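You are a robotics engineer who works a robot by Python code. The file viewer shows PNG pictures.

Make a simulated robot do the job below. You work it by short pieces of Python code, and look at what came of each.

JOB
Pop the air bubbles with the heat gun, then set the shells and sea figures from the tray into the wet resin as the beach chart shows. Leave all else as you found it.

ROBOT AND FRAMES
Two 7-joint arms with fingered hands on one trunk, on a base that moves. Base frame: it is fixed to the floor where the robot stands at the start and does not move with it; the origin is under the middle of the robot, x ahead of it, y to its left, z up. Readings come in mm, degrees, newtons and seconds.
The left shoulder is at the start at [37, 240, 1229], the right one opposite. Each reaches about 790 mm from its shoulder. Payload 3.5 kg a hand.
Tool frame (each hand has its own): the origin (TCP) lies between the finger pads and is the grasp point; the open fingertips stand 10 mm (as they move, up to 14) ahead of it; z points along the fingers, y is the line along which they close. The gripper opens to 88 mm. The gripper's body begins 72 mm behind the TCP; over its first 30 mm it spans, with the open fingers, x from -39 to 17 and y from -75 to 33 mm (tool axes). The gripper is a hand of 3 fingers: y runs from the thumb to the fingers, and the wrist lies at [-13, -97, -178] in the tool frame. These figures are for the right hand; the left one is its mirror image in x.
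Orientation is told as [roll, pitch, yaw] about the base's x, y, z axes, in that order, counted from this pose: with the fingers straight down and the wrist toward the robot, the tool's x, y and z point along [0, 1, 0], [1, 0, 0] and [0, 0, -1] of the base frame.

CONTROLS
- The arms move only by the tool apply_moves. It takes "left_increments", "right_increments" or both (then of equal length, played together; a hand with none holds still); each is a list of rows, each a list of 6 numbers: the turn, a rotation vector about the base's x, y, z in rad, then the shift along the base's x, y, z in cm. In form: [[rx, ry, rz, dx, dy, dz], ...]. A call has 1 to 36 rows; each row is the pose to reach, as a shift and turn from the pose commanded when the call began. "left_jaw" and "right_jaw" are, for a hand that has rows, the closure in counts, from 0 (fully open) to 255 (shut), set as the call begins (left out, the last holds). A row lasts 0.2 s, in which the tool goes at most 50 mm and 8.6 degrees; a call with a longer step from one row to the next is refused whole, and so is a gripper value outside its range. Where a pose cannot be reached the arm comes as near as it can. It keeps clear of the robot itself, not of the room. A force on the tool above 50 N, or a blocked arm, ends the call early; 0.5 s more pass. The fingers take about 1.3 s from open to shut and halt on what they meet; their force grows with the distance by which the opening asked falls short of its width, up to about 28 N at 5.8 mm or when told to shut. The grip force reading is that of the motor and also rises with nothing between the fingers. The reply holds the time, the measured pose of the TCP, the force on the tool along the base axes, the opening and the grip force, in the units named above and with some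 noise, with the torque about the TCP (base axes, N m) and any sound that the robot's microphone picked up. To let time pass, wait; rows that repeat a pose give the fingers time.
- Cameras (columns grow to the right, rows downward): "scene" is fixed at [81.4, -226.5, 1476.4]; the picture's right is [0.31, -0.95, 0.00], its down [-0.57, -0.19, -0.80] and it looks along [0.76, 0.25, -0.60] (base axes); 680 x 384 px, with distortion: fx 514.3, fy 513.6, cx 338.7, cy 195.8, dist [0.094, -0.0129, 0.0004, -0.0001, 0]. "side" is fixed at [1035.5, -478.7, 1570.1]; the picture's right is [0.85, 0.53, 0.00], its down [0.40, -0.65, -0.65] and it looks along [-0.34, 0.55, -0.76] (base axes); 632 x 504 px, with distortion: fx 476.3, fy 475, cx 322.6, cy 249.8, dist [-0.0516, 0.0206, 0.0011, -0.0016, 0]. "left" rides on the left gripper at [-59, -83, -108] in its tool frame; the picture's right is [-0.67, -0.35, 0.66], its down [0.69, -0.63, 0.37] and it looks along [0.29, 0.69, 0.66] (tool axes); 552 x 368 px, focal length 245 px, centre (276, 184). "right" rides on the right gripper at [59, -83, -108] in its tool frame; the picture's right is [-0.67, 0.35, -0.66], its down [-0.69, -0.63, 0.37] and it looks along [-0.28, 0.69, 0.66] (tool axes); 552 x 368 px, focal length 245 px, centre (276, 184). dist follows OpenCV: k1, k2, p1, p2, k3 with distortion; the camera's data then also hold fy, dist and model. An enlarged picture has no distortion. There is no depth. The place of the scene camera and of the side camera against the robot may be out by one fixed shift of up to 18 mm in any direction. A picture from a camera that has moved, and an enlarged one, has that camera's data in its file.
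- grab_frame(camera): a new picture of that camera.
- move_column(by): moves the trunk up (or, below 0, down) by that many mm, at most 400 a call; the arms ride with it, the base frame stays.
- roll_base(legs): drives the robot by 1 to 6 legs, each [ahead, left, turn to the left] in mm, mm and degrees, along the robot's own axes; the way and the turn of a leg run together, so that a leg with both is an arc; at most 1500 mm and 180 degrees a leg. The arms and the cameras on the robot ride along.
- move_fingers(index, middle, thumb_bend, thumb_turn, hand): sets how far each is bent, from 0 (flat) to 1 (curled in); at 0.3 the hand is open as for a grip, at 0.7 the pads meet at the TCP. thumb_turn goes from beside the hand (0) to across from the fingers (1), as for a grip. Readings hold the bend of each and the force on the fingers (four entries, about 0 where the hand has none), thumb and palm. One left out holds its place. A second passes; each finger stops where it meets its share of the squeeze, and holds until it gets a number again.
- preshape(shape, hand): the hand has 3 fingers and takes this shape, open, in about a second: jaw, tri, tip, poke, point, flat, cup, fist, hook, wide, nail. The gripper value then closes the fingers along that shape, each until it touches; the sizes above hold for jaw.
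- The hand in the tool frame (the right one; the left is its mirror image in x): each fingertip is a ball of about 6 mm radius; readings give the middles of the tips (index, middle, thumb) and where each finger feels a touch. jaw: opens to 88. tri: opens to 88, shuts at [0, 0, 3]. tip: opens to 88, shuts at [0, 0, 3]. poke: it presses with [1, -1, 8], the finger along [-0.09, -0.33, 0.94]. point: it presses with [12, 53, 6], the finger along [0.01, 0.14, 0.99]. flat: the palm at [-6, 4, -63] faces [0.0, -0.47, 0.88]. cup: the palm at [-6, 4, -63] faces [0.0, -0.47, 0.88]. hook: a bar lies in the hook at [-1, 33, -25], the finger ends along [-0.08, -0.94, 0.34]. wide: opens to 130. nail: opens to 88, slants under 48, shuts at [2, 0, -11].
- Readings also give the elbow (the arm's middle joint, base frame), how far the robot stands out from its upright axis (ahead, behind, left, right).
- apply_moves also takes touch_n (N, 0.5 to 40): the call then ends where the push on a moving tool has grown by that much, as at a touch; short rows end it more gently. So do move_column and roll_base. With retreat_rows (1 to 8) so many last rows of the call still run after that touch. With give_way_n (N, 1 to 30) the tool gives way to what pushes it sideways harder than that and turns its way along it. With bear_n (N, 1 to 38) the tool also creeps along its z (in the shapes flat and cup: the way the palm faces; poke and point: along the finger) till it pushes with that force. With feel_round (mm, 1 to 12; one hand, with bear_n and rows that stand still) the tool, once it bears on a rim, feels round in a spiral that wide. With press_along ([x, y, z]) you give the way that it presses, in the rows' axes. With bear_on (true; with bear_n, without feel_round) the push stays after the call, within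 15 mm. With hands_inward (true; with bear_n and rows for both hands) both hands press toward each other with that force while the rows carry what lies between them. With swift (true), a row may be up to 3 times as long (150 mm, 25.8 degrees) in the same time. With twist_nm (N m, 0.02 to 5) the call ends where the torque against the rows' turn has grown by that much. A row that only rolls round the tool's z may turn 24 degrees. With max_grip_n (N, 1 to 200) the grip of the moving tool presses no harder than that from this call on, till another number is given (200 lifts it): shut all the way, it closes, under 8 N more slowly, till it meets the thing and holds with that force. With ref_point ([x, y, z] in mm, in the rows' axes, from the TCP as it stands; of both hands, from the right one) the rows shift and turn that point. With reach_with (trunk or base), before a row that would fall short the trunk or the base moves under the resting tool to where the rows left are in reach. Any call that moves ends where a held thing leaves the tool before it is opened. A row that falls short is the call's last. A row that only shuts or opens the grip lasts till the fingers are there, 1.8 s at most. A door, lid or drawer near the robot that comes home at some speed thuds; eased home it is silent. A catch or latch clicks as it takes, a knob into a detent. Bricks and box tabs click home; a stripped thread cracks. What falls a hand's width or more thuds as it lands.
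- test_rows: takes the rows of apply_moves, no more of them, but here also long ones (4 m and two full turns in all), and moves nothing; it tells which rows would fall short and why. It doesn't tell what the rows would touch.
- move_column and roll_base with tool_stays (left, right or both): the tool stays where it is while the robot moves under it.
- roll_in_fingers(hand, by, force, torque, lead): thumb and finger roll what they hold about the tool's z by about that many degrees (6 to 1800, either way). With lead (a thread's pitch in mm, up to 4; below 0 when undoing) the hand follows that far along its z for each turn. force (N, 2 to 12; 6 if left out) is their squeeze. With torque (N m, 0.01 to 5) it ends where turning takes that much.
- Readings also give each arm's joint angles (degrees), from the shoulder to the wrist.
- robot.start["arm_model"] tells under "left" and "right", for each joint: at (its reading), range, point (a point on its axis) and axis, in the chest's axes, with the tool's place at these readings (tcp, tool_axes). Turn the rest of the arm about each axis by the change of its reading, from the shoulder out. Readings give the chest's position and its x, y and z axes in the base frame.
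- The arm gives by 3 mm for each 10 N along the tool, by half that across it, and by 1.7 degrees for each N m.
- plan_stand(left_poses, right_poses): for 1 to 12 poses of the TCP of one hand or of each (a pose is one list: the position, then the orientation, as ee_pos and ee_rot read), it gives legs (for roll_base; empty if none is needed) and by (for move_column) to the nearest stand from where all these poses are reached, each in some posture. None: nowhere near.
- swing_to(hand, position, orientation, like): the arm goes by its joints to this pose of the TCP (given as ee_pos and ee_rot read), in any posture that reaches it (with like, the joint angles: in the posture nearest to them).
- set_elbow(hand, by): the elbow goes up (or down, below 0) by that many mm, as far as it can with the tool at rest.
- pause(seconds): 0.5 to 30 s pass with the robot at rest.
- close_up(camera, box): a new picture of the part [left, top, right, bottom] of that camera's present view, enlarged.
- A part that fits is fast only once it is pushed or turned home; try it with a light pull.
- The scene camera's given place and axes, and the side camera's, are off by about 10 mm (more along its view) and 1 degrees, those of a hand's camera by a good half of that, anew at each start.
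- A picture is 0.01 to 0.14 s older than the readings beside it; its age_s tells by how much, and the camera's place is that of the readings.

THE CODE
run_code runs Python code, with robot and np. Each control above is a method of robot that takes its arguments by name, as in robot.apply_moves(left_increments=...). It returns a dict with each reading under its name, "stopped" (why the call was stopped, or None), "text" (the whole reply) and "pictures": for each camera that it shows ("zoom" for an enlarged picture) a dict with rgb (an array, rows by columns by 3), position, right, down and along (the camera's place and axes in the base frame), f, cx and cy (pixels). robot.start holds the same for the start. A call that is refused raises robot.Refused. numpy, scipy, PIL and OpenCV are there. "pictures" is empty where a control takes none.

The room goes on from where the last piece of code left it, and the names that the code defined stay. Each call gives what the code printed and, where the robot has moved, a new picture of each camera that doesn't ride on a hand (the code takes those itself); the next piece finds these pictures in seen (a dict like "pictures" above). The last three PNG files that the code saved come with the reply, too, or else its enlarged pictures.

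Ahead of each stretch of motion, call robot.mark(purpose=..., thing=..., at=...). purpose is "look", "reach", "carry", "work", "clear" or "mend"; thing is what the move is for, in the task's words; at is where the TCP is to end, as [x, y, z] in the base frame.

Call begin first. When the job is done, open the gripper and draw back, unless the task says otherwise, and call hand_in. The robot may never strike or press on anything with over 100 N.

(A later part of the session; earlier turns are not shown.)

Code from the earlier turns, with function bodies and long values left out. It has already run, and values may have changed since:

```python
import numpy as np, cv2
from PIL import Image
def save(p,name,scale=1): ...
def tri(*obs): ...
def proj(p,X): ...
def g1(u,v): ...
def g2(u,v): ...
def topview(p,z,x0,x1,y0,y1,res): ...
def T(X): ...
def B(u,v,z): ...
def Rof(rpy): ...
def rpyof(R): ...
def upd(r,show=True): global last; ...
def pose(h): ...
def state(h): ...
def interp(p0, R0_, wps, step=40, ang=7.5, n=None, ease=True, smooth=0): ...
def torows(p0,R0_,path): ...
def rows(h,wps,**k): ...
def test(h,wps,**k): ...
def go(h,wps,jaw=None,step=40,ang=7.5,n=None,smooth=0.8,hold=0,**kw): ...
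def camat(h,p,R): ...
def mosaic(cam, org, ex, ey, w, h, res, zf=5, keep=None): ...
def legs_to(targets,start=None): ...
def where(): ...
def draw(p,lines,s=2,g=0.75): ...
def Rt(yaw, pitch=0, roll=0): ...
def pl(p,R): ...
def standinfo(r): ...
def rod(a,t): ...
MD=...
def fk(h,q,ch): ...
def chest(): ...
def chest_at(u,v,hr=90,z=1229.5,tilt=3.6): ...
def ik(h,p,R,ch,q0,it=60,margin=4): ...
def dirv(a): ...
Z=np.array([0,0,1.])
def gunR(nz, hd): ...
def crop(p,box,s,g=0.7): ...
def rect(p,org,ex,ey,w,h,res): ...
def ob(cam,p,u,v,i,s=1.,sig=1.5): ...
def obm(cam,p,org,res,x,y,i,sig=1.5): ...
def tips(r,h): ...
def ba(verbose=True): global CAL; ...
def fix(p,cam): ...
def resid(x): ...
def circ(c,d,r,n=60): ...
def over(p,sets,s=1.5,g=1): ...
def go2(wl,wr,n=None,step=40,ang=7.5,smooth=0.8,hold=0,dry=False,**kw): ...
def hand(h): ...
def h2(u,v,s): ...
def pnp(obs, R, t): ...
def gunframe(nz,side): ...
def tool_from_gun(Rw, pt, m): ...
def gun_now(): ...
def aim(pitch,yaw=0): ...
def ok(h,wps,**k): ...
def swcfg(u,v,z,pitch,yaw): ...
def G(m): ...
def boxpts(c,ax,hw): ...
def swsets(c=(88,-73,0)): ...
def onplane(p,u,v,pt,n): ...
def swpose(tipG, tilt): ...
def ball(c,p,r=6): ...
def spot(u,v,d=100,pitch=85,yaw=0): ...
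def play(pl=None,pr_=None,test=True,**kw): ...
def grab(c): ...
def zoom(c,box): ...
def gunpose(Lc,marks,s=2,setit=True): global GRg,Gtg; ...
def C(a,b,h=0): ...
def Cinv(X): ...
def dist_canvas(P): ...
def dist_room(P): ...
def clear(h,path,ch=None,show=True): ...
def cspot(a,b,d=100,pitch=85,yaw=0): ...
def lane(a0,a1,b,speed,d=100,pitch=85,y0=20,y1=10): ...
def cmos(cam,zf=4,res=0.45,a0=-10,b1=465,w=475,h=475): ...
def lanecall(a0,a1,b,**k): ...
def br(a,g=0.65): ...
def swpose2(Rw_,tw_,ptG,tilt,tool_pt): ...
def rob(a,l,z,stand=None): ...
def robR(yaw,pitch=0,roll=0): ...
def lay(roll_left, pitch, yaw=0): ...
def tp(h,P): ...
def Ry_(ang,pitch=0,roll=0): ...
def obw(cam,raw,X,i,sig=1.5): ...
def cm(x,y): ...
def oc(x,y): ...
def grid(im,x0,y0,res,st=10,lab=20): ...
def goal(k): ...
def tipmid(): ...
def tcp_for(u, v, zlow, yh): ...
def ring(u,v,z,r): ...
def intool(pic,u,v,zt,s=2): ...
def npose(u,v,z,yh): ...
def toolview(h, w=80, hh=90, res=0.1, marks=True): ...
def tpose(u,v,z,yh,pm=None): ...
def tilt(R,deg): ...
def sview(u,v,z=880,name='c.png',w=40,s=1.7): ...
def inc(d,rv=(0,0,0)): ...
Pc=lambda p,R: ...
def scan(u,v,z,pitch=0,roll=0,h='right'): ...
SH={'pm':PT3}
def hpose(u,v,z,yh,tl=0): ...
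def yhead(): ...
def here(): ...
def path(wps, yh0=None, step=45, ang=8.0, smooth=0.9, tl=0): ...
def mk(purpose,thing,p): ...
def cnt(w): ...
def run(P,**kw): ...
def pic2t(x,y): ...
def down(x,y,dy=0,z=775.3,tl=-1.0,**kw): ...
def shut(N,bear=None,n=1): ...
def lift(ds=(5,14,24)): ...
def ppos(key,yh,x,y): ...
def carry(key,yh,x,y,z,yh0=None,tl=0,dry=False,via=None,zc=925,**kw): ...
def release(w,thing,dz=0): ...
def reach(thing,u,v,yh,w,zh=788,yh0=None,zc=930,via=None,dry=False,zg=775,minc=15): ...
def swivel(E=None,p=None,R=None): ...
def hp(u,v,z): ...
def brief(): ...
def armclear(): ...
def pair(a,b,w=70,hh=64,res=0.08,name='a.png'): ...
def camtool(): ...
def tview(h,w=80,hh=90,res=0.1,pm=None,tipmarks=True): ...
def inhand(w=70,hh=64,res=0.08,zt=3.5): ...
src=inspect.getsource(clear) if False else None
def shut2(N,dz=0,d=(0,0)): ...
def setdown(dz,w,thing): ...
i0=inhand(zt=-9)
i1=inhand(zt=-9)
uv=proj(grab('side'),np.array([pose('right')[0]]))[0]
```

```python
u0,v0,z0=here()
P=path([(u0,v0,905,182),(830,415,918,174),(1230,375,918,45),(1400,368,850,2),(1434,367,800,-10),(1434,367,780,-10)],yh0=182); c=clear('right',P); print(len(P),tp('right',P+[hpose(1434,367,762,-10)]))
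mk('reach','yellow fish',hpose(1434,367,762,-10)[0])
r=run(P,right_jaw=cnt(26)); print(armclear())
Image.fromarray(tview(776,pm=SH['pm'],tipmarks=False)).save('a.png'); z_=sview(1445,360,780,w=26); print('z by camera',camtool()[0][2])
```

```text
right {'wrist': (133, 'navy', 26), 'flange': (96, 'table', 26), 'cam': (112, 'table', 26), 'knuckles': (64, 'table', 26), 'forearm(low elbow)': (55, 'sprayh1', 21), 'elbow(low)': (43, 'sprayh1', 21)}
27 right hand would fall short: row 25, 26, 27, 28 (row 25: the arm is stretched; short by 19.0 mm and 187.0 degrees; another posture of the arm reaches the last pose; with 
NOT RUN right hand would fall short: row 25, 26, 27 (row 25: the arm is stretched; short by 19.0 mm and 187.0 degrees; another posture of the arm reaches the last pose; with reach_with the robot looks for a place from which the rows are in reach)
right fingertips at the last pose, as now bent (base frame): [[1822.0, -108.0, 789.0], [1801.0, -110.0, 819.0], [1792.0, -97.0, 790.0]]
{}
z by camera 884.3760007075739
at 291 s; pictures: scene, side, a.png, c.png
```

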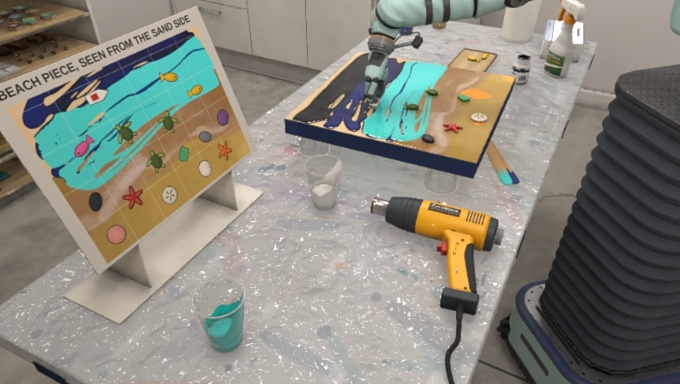

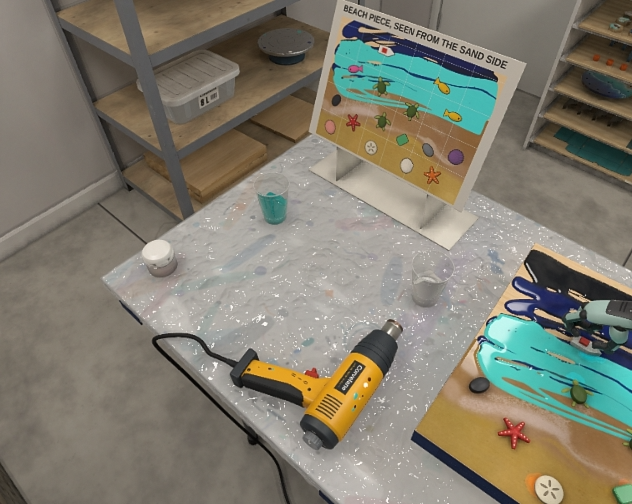

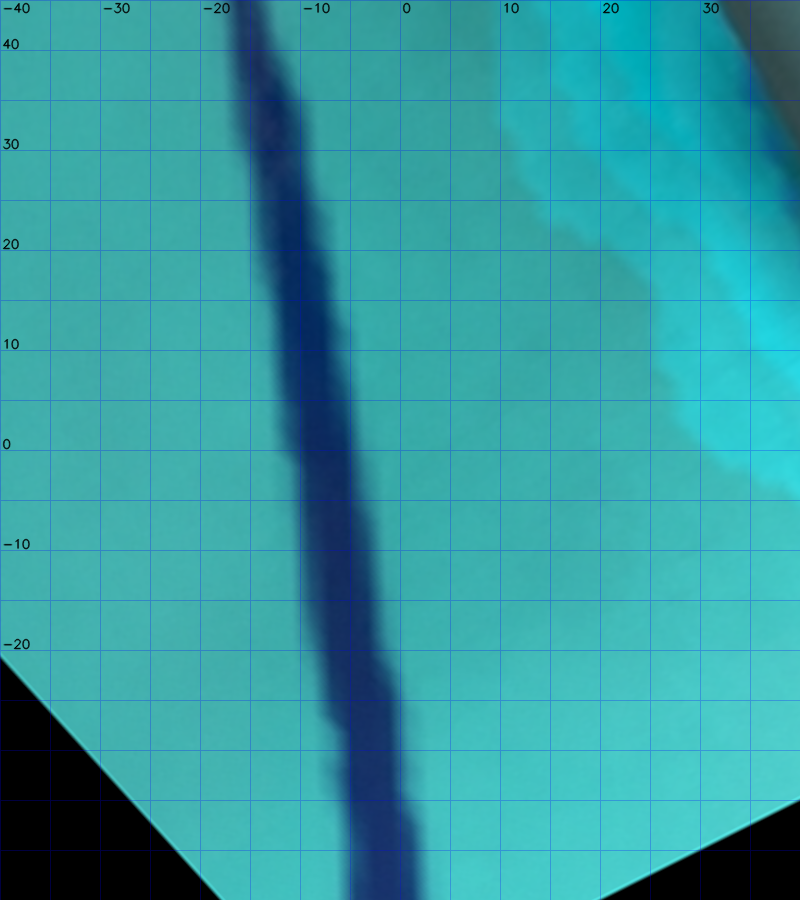

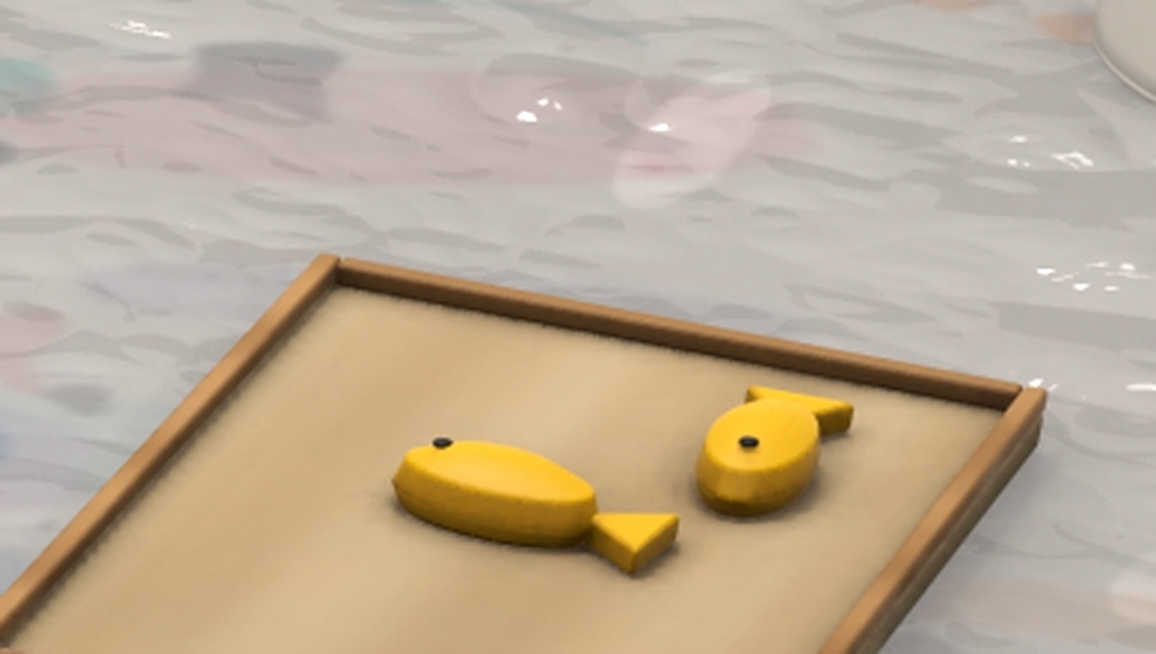

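```python
_tr=torows
def torows(p,R,P):
    rw=_tr(p,R,P); prev=np.zeros(3)
    for x in rw:
        v=np.array(x[:3]); n=np.linalg.norm(v)
        if n>1e-6:
            c=[v*(1+2*np.pi*k/n) for k in (-1,0,1)]; v=min(c,key=lambda w:np.linalg.norm(w-prev))
        x[:3]=[float(a) for a in v]; prev=v
    return rw
def tl_(W):
    print(robot.test_rows(right_increments=torows(*pose('right'),[hpose(*w) for w in W]))['text'].split('\n')[0][:260])
pre=[(800,428,905,182),(1230,375,918,60),(1434,367,800,-10),(1434,367,763,-10)]
tl_(pre)
g2=goal('Y2'); g1=goal('Y1')
for g,yh in ((g2,274),(g1,253),(g1,243),(g1,235)):
    for via in ([(1380,350,900,20),(1200,340,915,130)],[(1380,350,900,20),(1100,300,915,130)]):
        print(yh,end=' '); tl_(pre+via+[(g[0],g[1],905,yh),(g[0],g[1],871,yh)])
```

```text
every row is in reach
274 every row is in reach
274 every row is in reach
253 right hand would fall short: row 7, 8 (row 7: the arm is stretched; short by 11.0 mm and 5.0 degrees; the last pose is in reach with the trunk moved by -150.0 mm; with reach_with the robot looks for a place from which the rows are in reach)
253 right hand would fall short: row 7, 8 (row 7: the arm is stretched; short by 8.0 mm and 5.0 degrees; the last pose is in reach with the trunk moved by -150.0 mm; with reach_with the robot looks for a place from which the rows are in reach)
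243 right hand would fall short: row 8 (row 8: the arm is stretched; short by 31.0 mm and 1.0 degrees; the last pose is in reach with the trunk moved by -150.0 mm; with reach_with the robot looks for a place from which the rows are in reach)
243 right hand would fall short: row 8 (row 8: the arm is stretched; short by 31.0 mm and 1.0 degrees; the last pose is in reach with the trunk moved by -150.0 mm; with reach_with the robot looks for a place from which the rows are in reach)
235 right hand would fall short: row 8 (row 8: the arm is stretched; short by 12.0 mm and 0.0 degrees; the last pose is in reach with the trunk moved by -100.0 mm; with reach_with the robot looks for a place from which the rows are in reach)
235 right hand would fall short: row 8 (row 8: the arm is stretched; short by 12.0 mm and 0.0 degrees; the last pose is in reach with the trunk moved by -100.0 mm; with reach_with the robot looks for a place from which the rows are in reach)
at 291 s; pictures: scene, side
```

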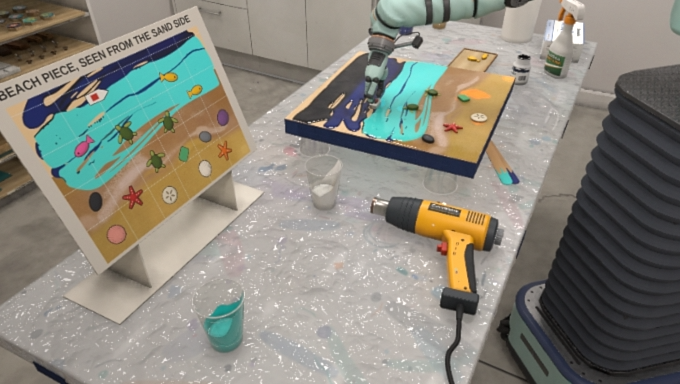

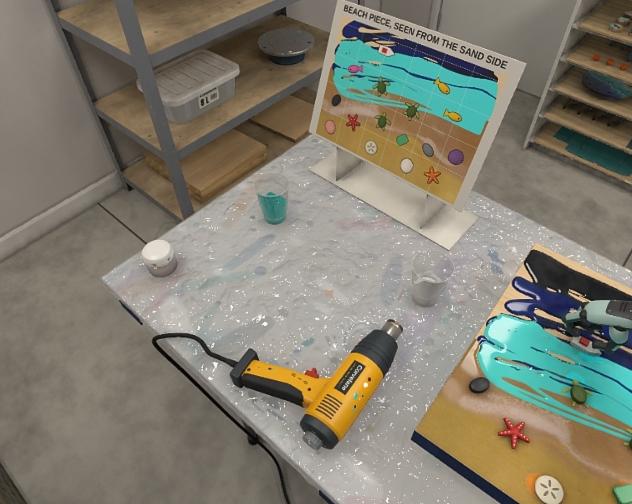

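```python
u0,v0,z0=here()
P=path([(u0,v0,905,182),(830,415,918,174),(1230,375,918,45),(1400,368,850,2),(1434,367,800,-10),(1434,367,780,-10)],yh0=182); print(len(P),tp('right',P+[hpose(1434,367,762,-10)]))
mk('reach','yellow fish',hpose(1434,367,762,-10)[0])
r=run(P,right_jaw=cnt(26)); print(armclear())
Image.fromarray(tview(776,pm=SH['pm'],tipmarks=False)).save('a.png'); z_=sview(1445,360,780,w=26); print('z by camera',camtool()[0][2])
```

```text
27 every row is in reach
t 296.5 stopped None
at [1435.3  368.4  777.9] -9.6 {'wrist_force': [1.0, 0.5, -0.5], 'width': 25.9, 'grasp_force': 0.1, 'finger forces': [0.0, 0.0, 0.1, 0.1, 0.0, 0.0], 'fingertips': [[1.0, 19.0, -10.3], [-7.2, -2.8, -40.2], [-0.1, -19.5, -10.8]], 'touch': [[-0.5, 6.6, -5.6], None, [-0.4, -7.9, -5.3]]}
  elbow (-32, array([1285.,   89.,  995.]), 545)
{}
z by camera 779.1808627394196
at 297 s; pictures: scene, side, a.png, c.png
```

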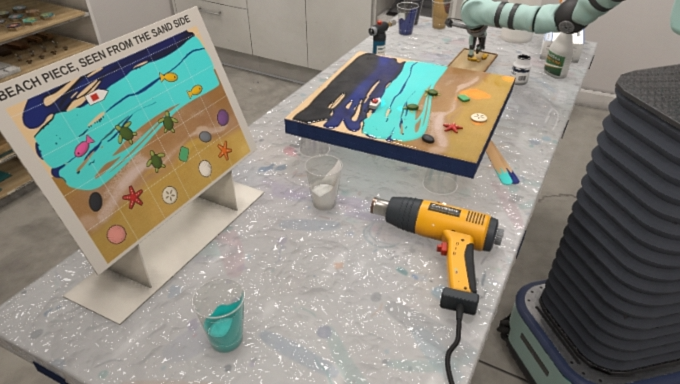

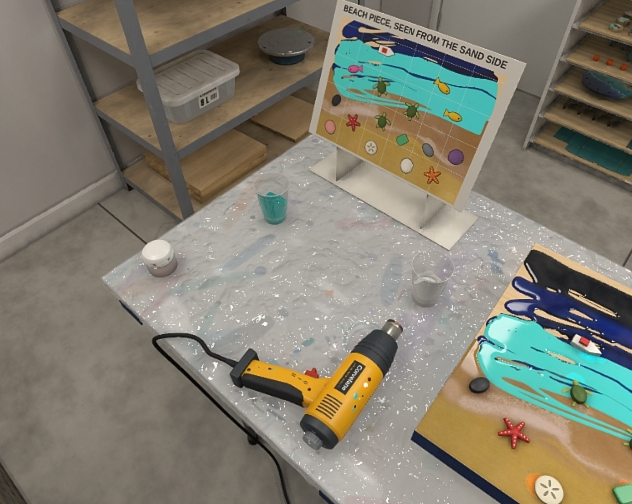

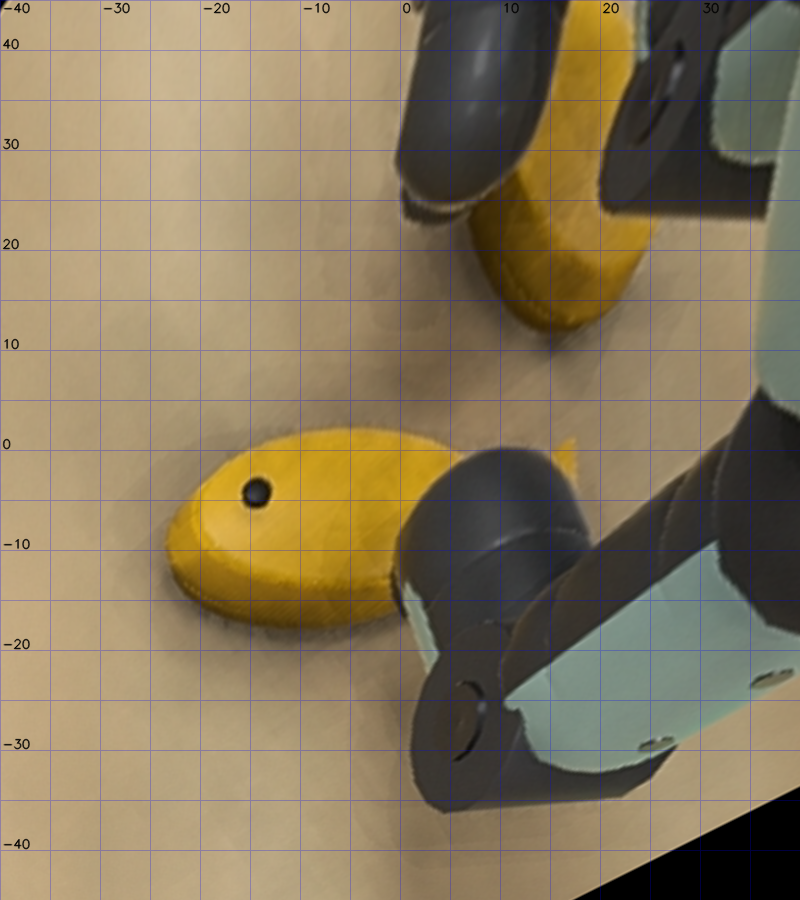

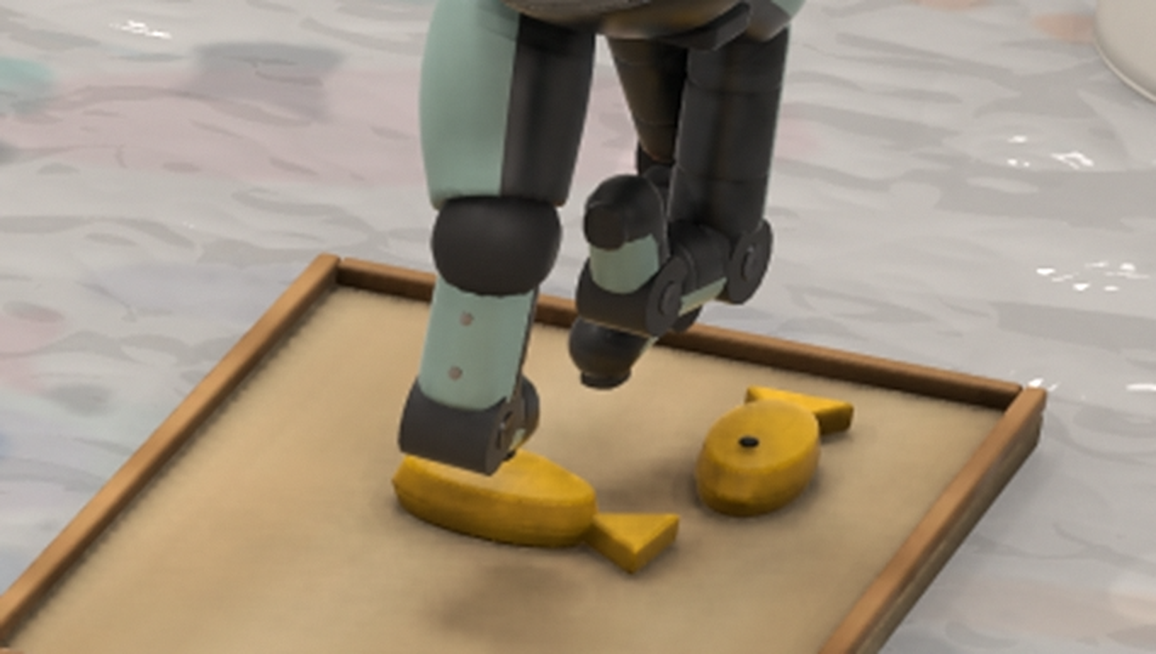

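```python
r=down(-2.4,-4.2,5,z=762.6,tl=0)
Image.fromarray(tview(774,pm=SH['pm'],tipmarks=False,w=70,hh=70,res=0.09)).save('a.png'); print('z by camera',camtool()[0][2])
```

```text
t 298.1 stopped None
at [1430.   371.2  764.3] -4.9 {'wrist_force': [-0.5, -0.1, 0.4], 'width': 25.9, 'grasp_force': 0.1, 'finger forces': [0.0, 0.1, 0.1, 0.0, 0.1, 0.0], 'fingertips': [[1.0, 19.0, -10.3], [-7.2, -2.8, -40.2], [-0.1, -19.5, -10.8]], 'touch': [[-0.5, 6.6, -5.6], None, [-0.4, -7.9, -5.3]]}
  elbow (-33, array([1282.,   85.,  996.]), 546)
z by camera 766.780813956369
at 298 s; pictures: scene, side, a.png
```

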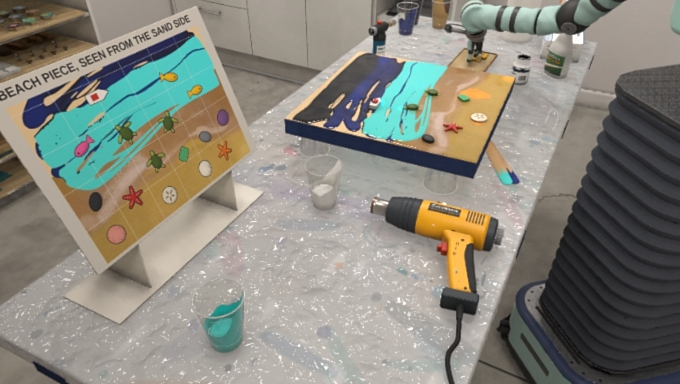

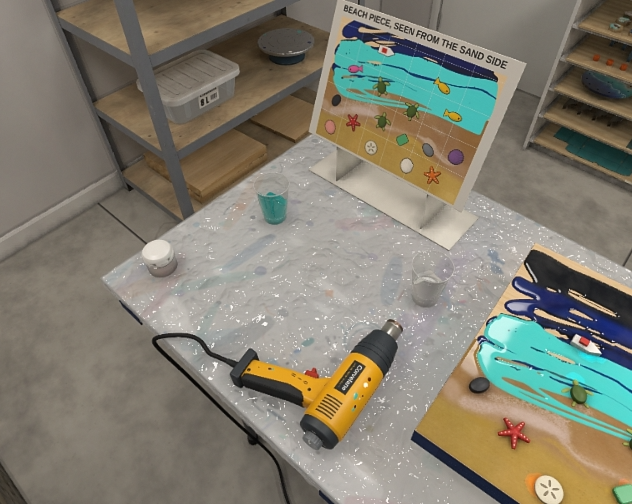

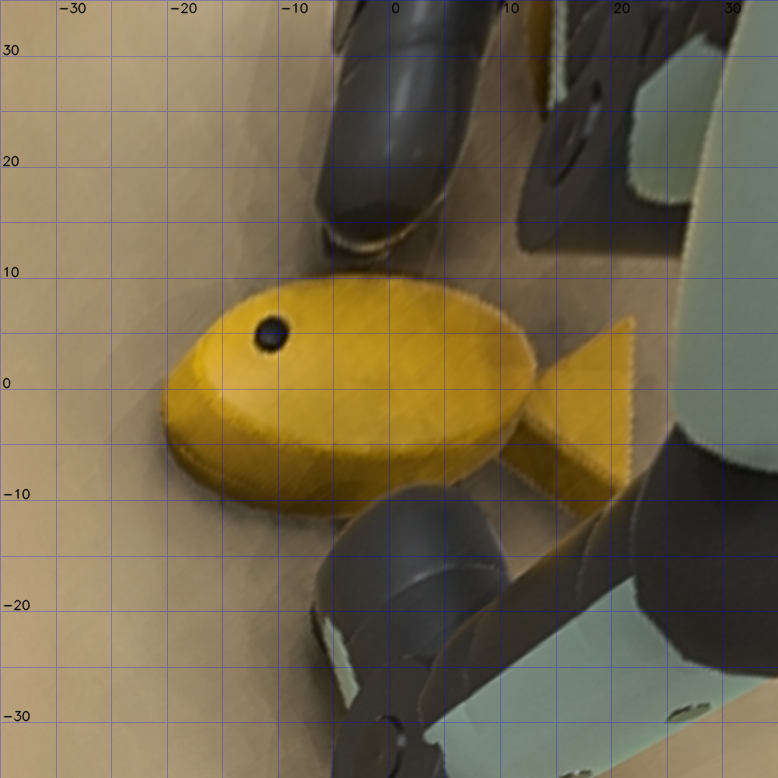

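```python
R=pose('right')[1]; d=R[:,1]*1.5
r=upd(robot.apply_moves(right_increments=[inc(d-Z*1.0),inc(d-Z*1.0)],bear_n=2)); brief()
r=shut(5,bear=2,n=2); i0=inhand(zt=-11.5)
g=goal('Y2'); mk('carry','yellow fish',hpose(g[0],g[1],871,274)[0])
u0,v0,z0=here()
P=[hpose(u0,v0,z0+4,-5),hpose(u0-3,v0,z0+12,-3)]+[hpose(u0-(u0-1275)*f,v0+(365-v0)*f,z0+19,y) for f,y in zip((0.12,0.32,0.54,0.72,0.84,0.92,0.97,1,1,1),np.linspace(4,74,10))]
clear('right',P); r=run(P); i1=inhand(zt=-11.5); pair(i0,i1); print(armclear())
```

```text
t 298.7 stopped None
at [1430.3  371.8  762.3] -4.8 {'wrist_force': [-0.5, -0.9, 0.2], 'width': 25.9, 'grasp_force': 0.1, 'finger forces': [0.0, 0.0, 0.0, 0.1, 0.0, 0.0], 'fingertips': [[1.0, 19.0, -10.3], [-7.2, -2.8, -40.2], [-0.1, -19.5, -10.8]], 'touch': [[-0.5, 6.6, -5.6], None, [-0.4, -7.9, -5.3]]}
  elbow (-34, array([1284.,   89.,  997.]), 548)
t 300.8 stopped None
at [1430.7  370.8  761. ] -4.9 {'wrist_force': [0.1, 0.8, 1.4], 'width': 13.7, 'grasp_force': 4.6, 'finger forces': [5.0, 0.0, 0.1, 0.0, 4.4, 0.1], 'fingertips': [[2.0, 11.1, -11.5], [-6.5, -3.1, -47.1], [2.0, -14.1, -12.7]], 'touch': [[2.9, 6.7, -9.1], None, [2.2, -10.3, -10.7]]}
  elbow (-34, array([1284.,   89.,  997.]), 548)
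right {'wrist': (91, 'navy', 11), 'flange': (75, 'navy', 11), 'cam': (55, 'canvas', 9), 'knuckles': (49, 'table', 0), 'forearm(low elbow)': (44, 'canvas', 7), 'elbow(low)': (52, 'sprayh1', 3)}
t 303.6 stopped None
at [1275.6  364.   778.3] 74.4 {'wrist_force': [0.4, -0.1, 1.5], 'width': 13.1, 'grasp_force': 5.2, 'finger forces': [3.8, 0.0, 0.0, 0.0, 3.8, 0.0], 'fingertips': [[3.2, 11.2, -10.8], [-7.5, -1.7, -47.2], [2.0, -14.1, -12.7]], 'touch': [[2.7, 7.3, -9.5], None, [2.0, -10.5, -11.8]]}
  elbow (-67, array([1368.,    6., 1021.]), 444)
{'sprayh1': 44}
at 304 s; pictures: scene, side, a.png
```

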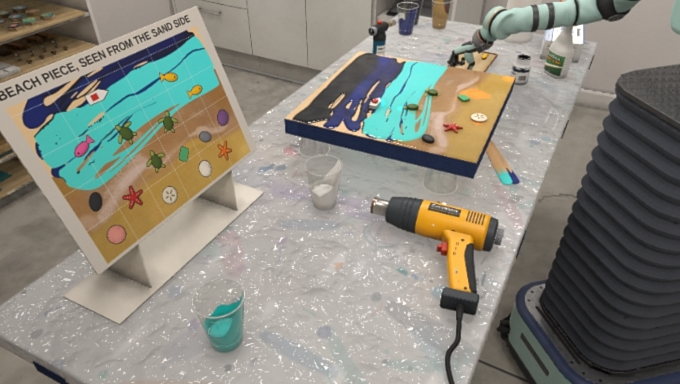

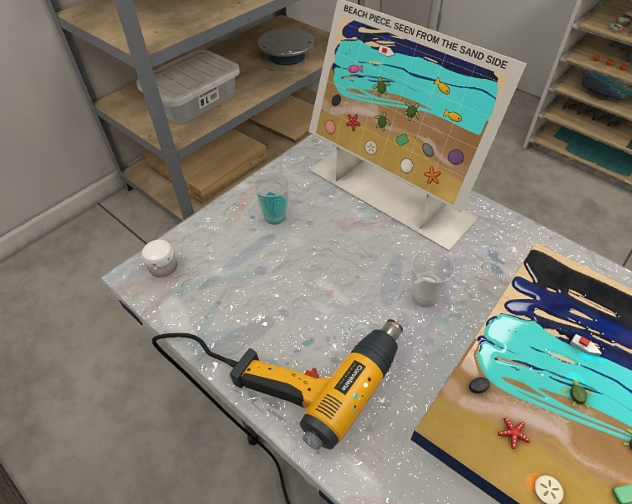

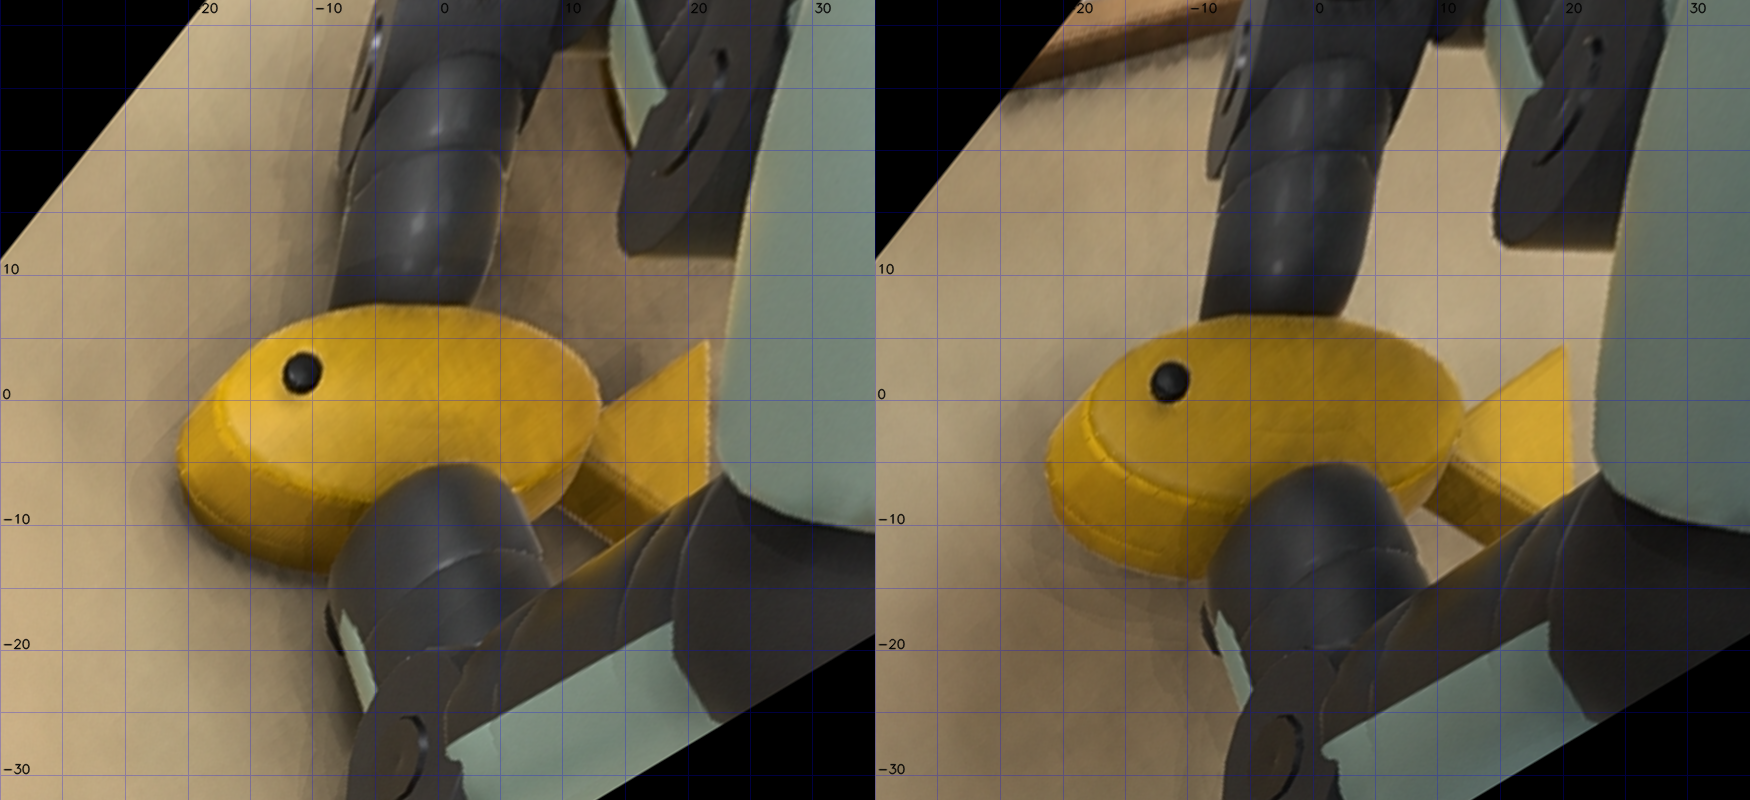

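```python
exec(src.replace('(-1.0,-0.7,','(-1.4,-1.2,-1.0,-0.7,') if src else '') if False else None
def elbowscan(P,sws=(-1.5,-1.3,-1.1,-0.9,-0.6,-0.3,0)):
    ch=chest(); S=ch[0]+ch[1]@MD['right']['P'][1]; out={}
    for sw in sws:
        m=(1e9,'')
        for i,(p,R) in enumerate(P):
            W=p+R@np.array([-13,-97,-178]); d=W-S; L=np.linalg.norm(d); e=d/L; a=(302.5**2-287.4**2+L*L)/(2*L); rr=np.sqrt(max(302.5**2-a*a,0)); dn=-Z+e*e[2]; dn/=np.linalg.norm(dn); sd=np.cross(e,dn)
            E=S+e*a+rr*(dn*np.cos(sw)+sd*np.sin(sw))
            for k,v in dist_room(np.linspace(E,W,12)).items():
                c=min(v.min()-46,v[0]-58)
                if c<m[0]: m=(round(c),k,i)
        out[round(np.degrees(sw))]=m
    print(out)
u,v=ppos('Y2',274,-2.5,-0.5)
via=[(1245,358,850,108),(1190,350,910,150),(1090,352,912,225),(u+6,v,905,268)]
P=carry('Y2',274,-2.5,-0.5,877,via=via,dry=True); elbowscan(P)
i0=inhand(zt=-11.5)
r=carry('Y2',274,-2.5,-0.5,877,via=via)
i1=inhand(zt=-11.5); pair(i0,i1); z_=sview(*(here()+[0,0,6]),w=35); print('z by camera',camtool()[0][2])
```

```text
right {'wrist': (93, 'navy', 0), 'flange': (77, 'navy', 0), 'cam': (71, 'canvas', 0), 'knuckles': (50, 'canvas', 29), 'forearm(low elbow)': (49, 'sprayh1', 5), 'elbow(low)': (39, 'sprayh1', 9)}
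30 every row is in reach
{-86: (49, 'sprayh1', 0), -74: (43, 'sprayh1', 0), -63: (43, 'sprayh1', 8), -52: (41, 'sprayh1', 10), -34: (71, 'sprayh1', 10), -17: (85, 'navy', 0), 0: (82, 'canvas', 16)}
right {'wrist': (93, 'navy', 0), 'flange': (77, 'navy', 0), 'cam': (71, 'canvas', 0), 'knuckles': (50, 'canvas', 29), 'forearm(low elbow)': (49, 'sprayh1', 5), 'elbow(low)': (39, 'sprayh1', 9)}
30 every row is in reach
t 310.7 stopped None
at [1029.9  364.8  876.7] -85.9 {'wrist_force': [-0.5, 0.6, -0.2], 'width': 11.3, 'grasp_force': 4.7, 'finger forces': [3.9, 0.0, 0.0, 0.0, 3.9, 0.0], 'fingertips': [[1.7, 10.1, -11.6], [-7.5, -1.7, -47.2], [2.0, -14.1, -12.7]], 'touch': [[3.7, 6.8, -10.6], None, [3.2, -9.4, -9.4]]}
  elbow (-73, array([1160.,  220., 1113.]), 566)
z by camera 878.5726887652952
at 311 s; pictures: scene, side, a.png, c.png
```

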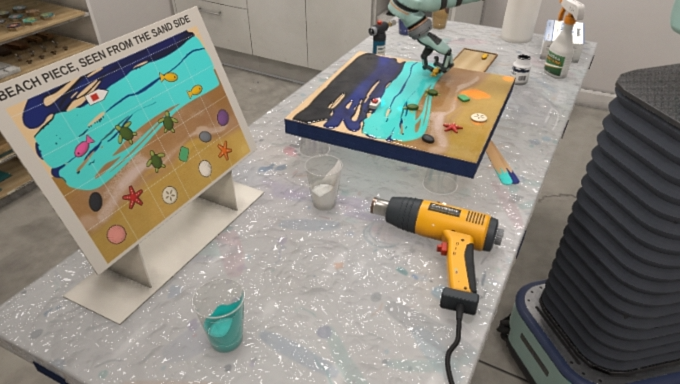

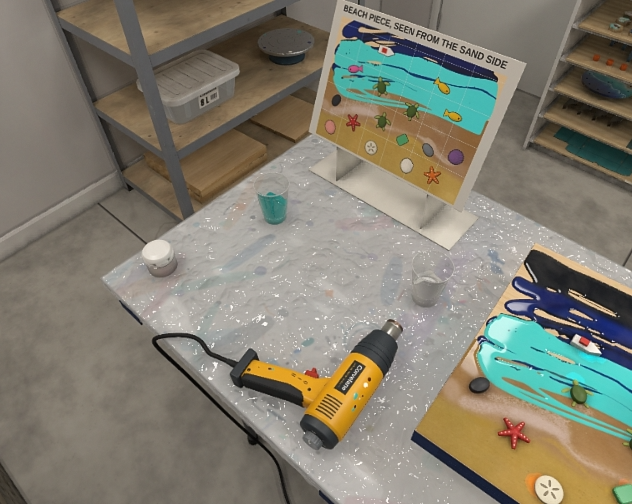

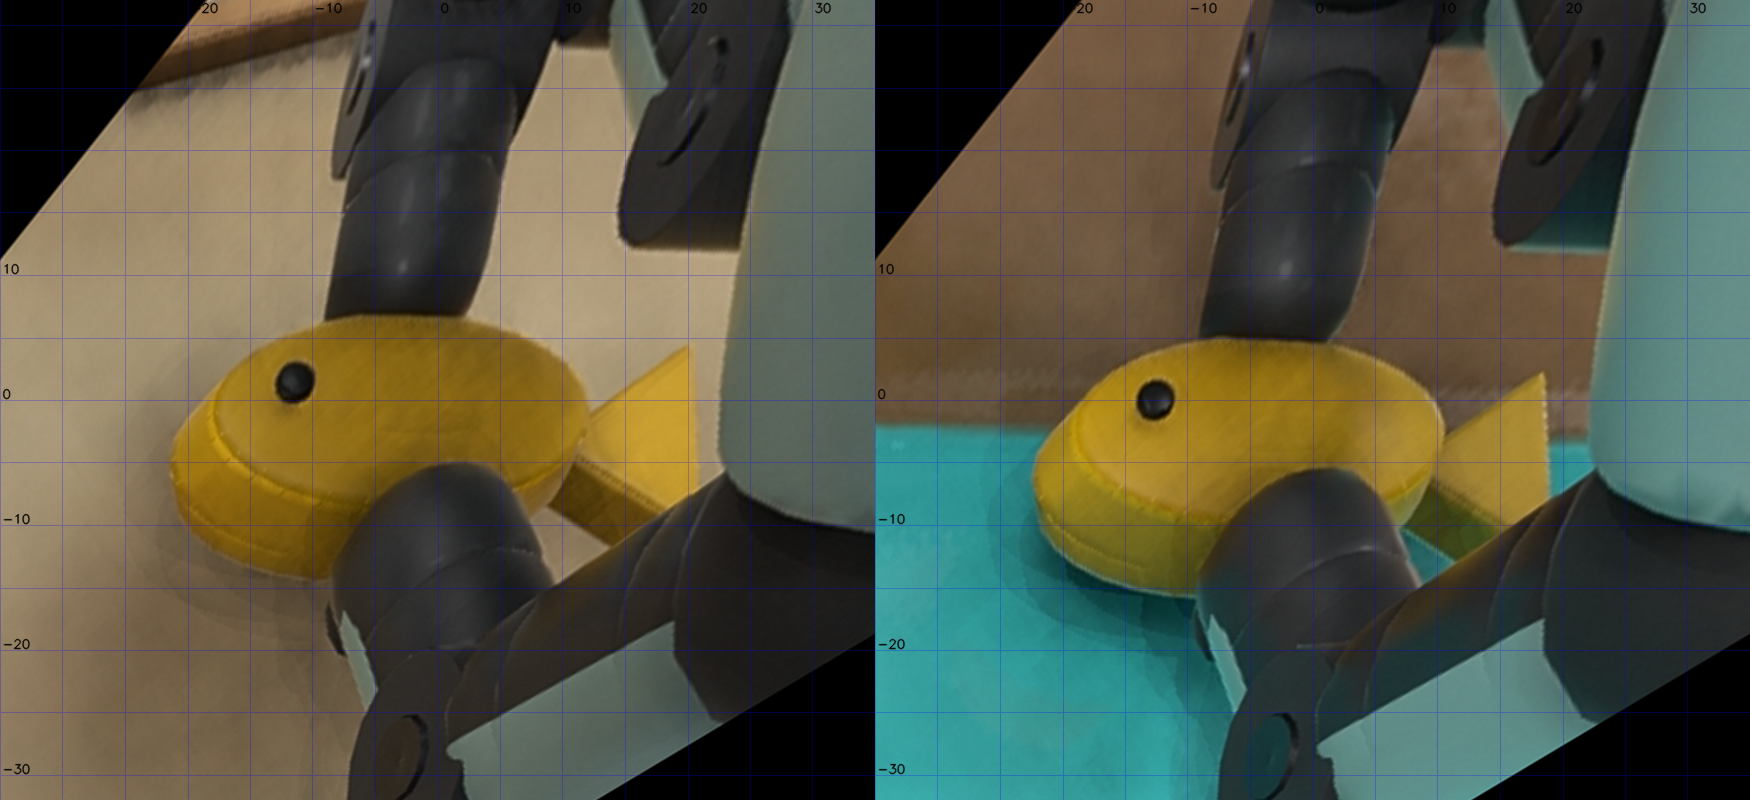

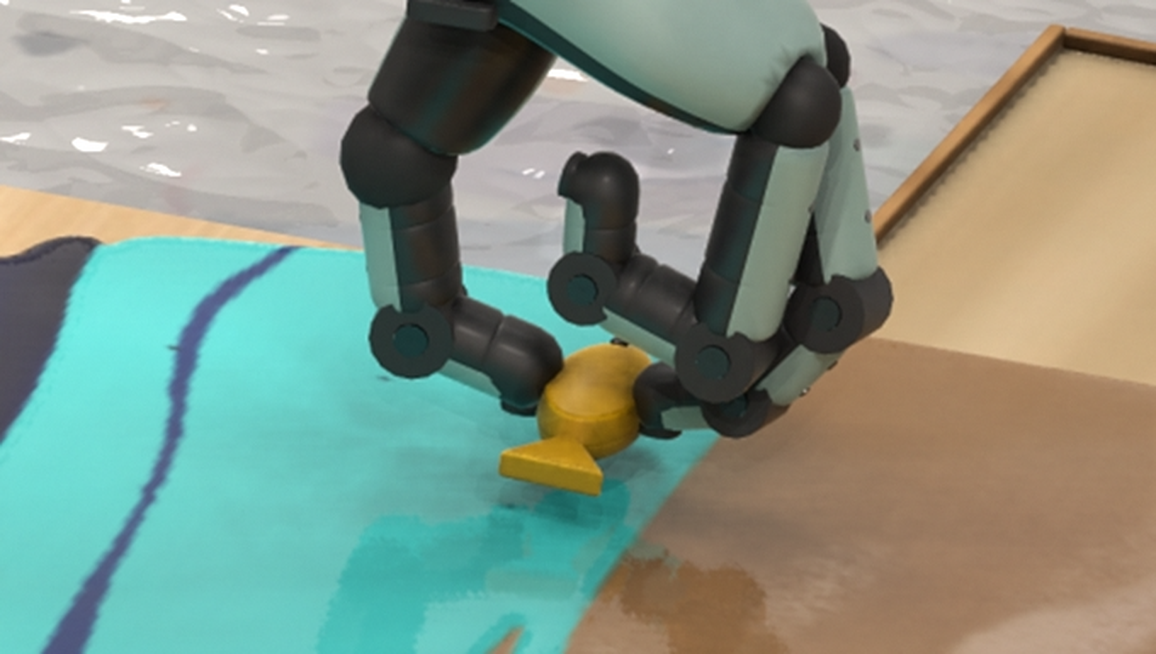

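```python
setdown(6.0,23,'yellow fish')
Image.fromarray(tview(880,pm=SH['pm'],tipmarks=False)).save('a.png'); z_=sview(*(here()+[0,0,6]),w=35)
# turning back to the other fish: test the route
W=[(1030,365,895,274),(1060,360,912,255),(1180,350,915,140),(1330,345,870,40),(1469,338,800,-36),(1469,338,763,-36)]
tl_(W); tl_(W[:-2]+[(1469,338,800,-44),(1469,338,763,-44)])
```

```text
t 311.4 stopped None
at [1030.   363.6  872. ] -85.9 {'wrist_force': [0.7, -0.8, 0.0], 'width': 11.3, 'grasp_force': 5.0, 'finger forces': [4.0, 0.0, 0.0, 0.0, 4.0, 0.0], 'fingertips': [[1.7, 10.1, -11.6], [-7.5, -1.7, -47.2], [2.0, -14.1, -12.7]], 'touch': [[3.5, 6.7, -9.4], None, [3.3, -10.4, -9.5]]}
  elbow (-73, array([1159.,  220., 1111.]), 566)
t 312.7 stopped None
at [1030.1  363.7  872.2] -85.9 {'wrist_force': [-0.4, 0.2, -1.0], 'width': 23.2, 'grasp_force': 0.1, 'finger forces': [0.0, 0.1, 0.1, 0.0, 0.0, 0.0], 'fingertips': [[1.5, 16.7, -10.7], [-7.6, -2.7, -40.8], [1.6, -18.6, -11.8]], 'touch': [[3.5, 6.7, -9.4], None, [3.3, -10.4, -9.5]]}
  elbow (-72, array([1158.,  221., 1109.]), 566)
every row is in reach
every row is in reach
at 313 s; pictures: scene, side, a.png, c.png
```

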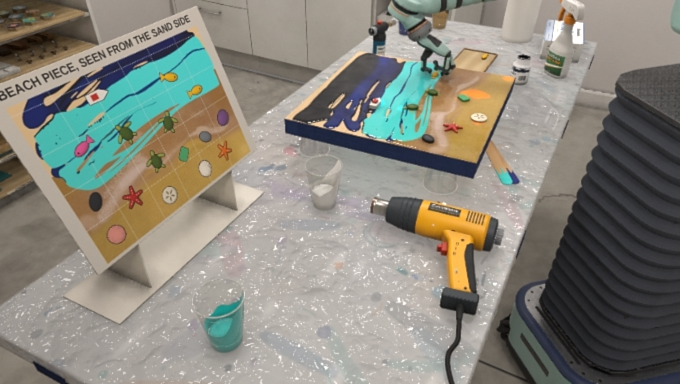

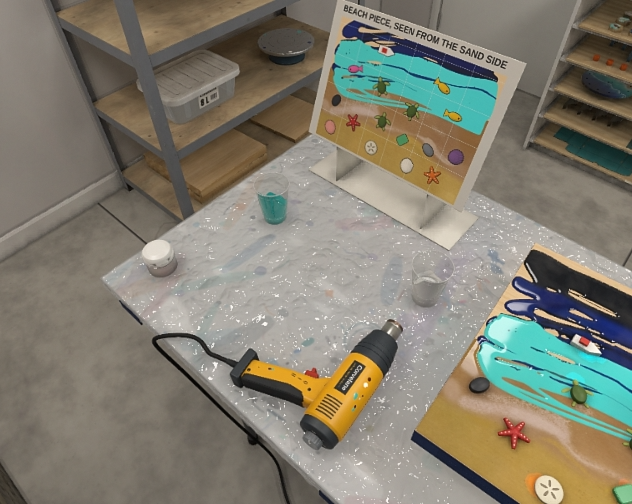

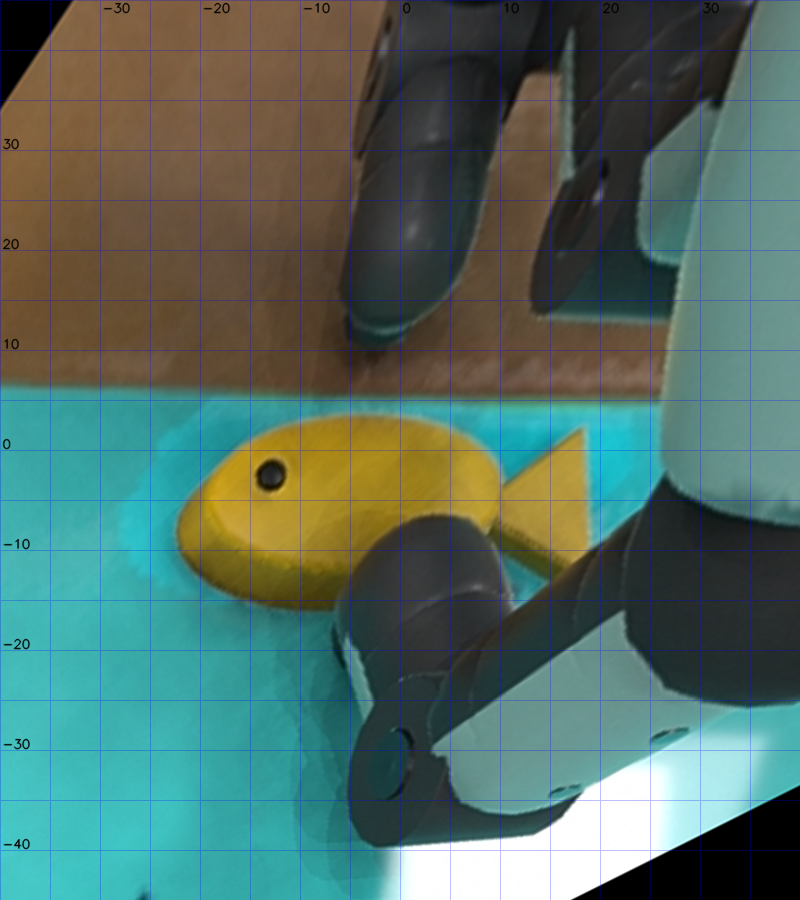

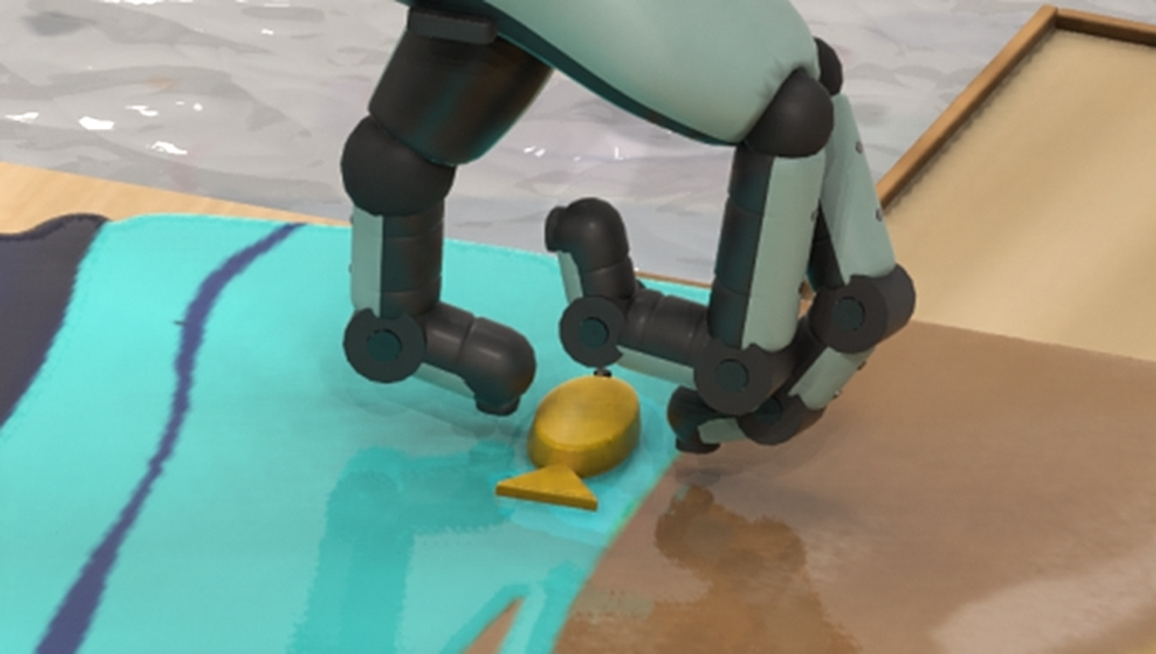

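```python
u0,v0,z0=here()
P=path([(u0,v0,895,274),(1055,360,912,257),(1180,350,918,140),(1330,345,875,40),(1455,339,815,-30),(1469,338,795,-42),(1469,338,779,-42)],yh0=274,ang=10.5); clear('right',P); elbowscan(P); print(len(P))
mk('reach','yellow fish',hpose(1469,338,763,-42)[0])
rw=torows(*pose('right'),P); print(robot.test_rows(right_increments=rw)['text'][:100])
r=run(P,right_jaw=cnt(32),swift=True); print(armclear())
Image.fromarray(tview(774,pm=SH['pm'],tipmarks=False)).save('a.png'); z_=sview(1465,345,780,w=26); print('z by camera',camtool()[0][2])
```

```text
right {'wrist': (145, 'canvas', 0), 'flange': (95, 'canvas', 0), 'cam': (111, 'canvas', 0), 'knuckles': (63, 'canvas', 0), 'forearm(low elbow)': (50, 'sprayh1', 27), 'elbow(low)': (41, 'sprayh1', 13)}
{-86: (70, 'sprayh1', 28), -74: (49, 'sprayh1', 27), -63: (40, 'sprayh1', 27), -52: (42, 'sprayh1', 12), -34: (74, 'sprayh1', 12), -17: (106, 'navy', 28), 0: (81, 'canvas', 9)}
33
every row is in reach
right fingertips at the last pose, as now bent (base frame): [[1846.0, -151.0,
t 319.9 stopped None
at [1469.6  335.1  777.2] -41.8 {'wrist_force': [0.1, -0.3, 0.4], 'width': 32.0, 'grasp_force': 0.1, 'finger forces': [0.0, 0.1, 0.0, 0.0, 0.1, 0.0], 'fingertips': [[0.8, 21.7, -10.5], [-6.4, -2.8, -40.1], [1.4, -22.4, -12.2]], 'touch': [[3.5, 6.7, -9.4], None, [3.3, -10.4, -9.5]]}
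  elbow (-73, array([1318.,  135., 1071.]), 579)
{}
z by camera 778.7021226596013
at 320 s; pictures: scene, side, a.png, c.png
```

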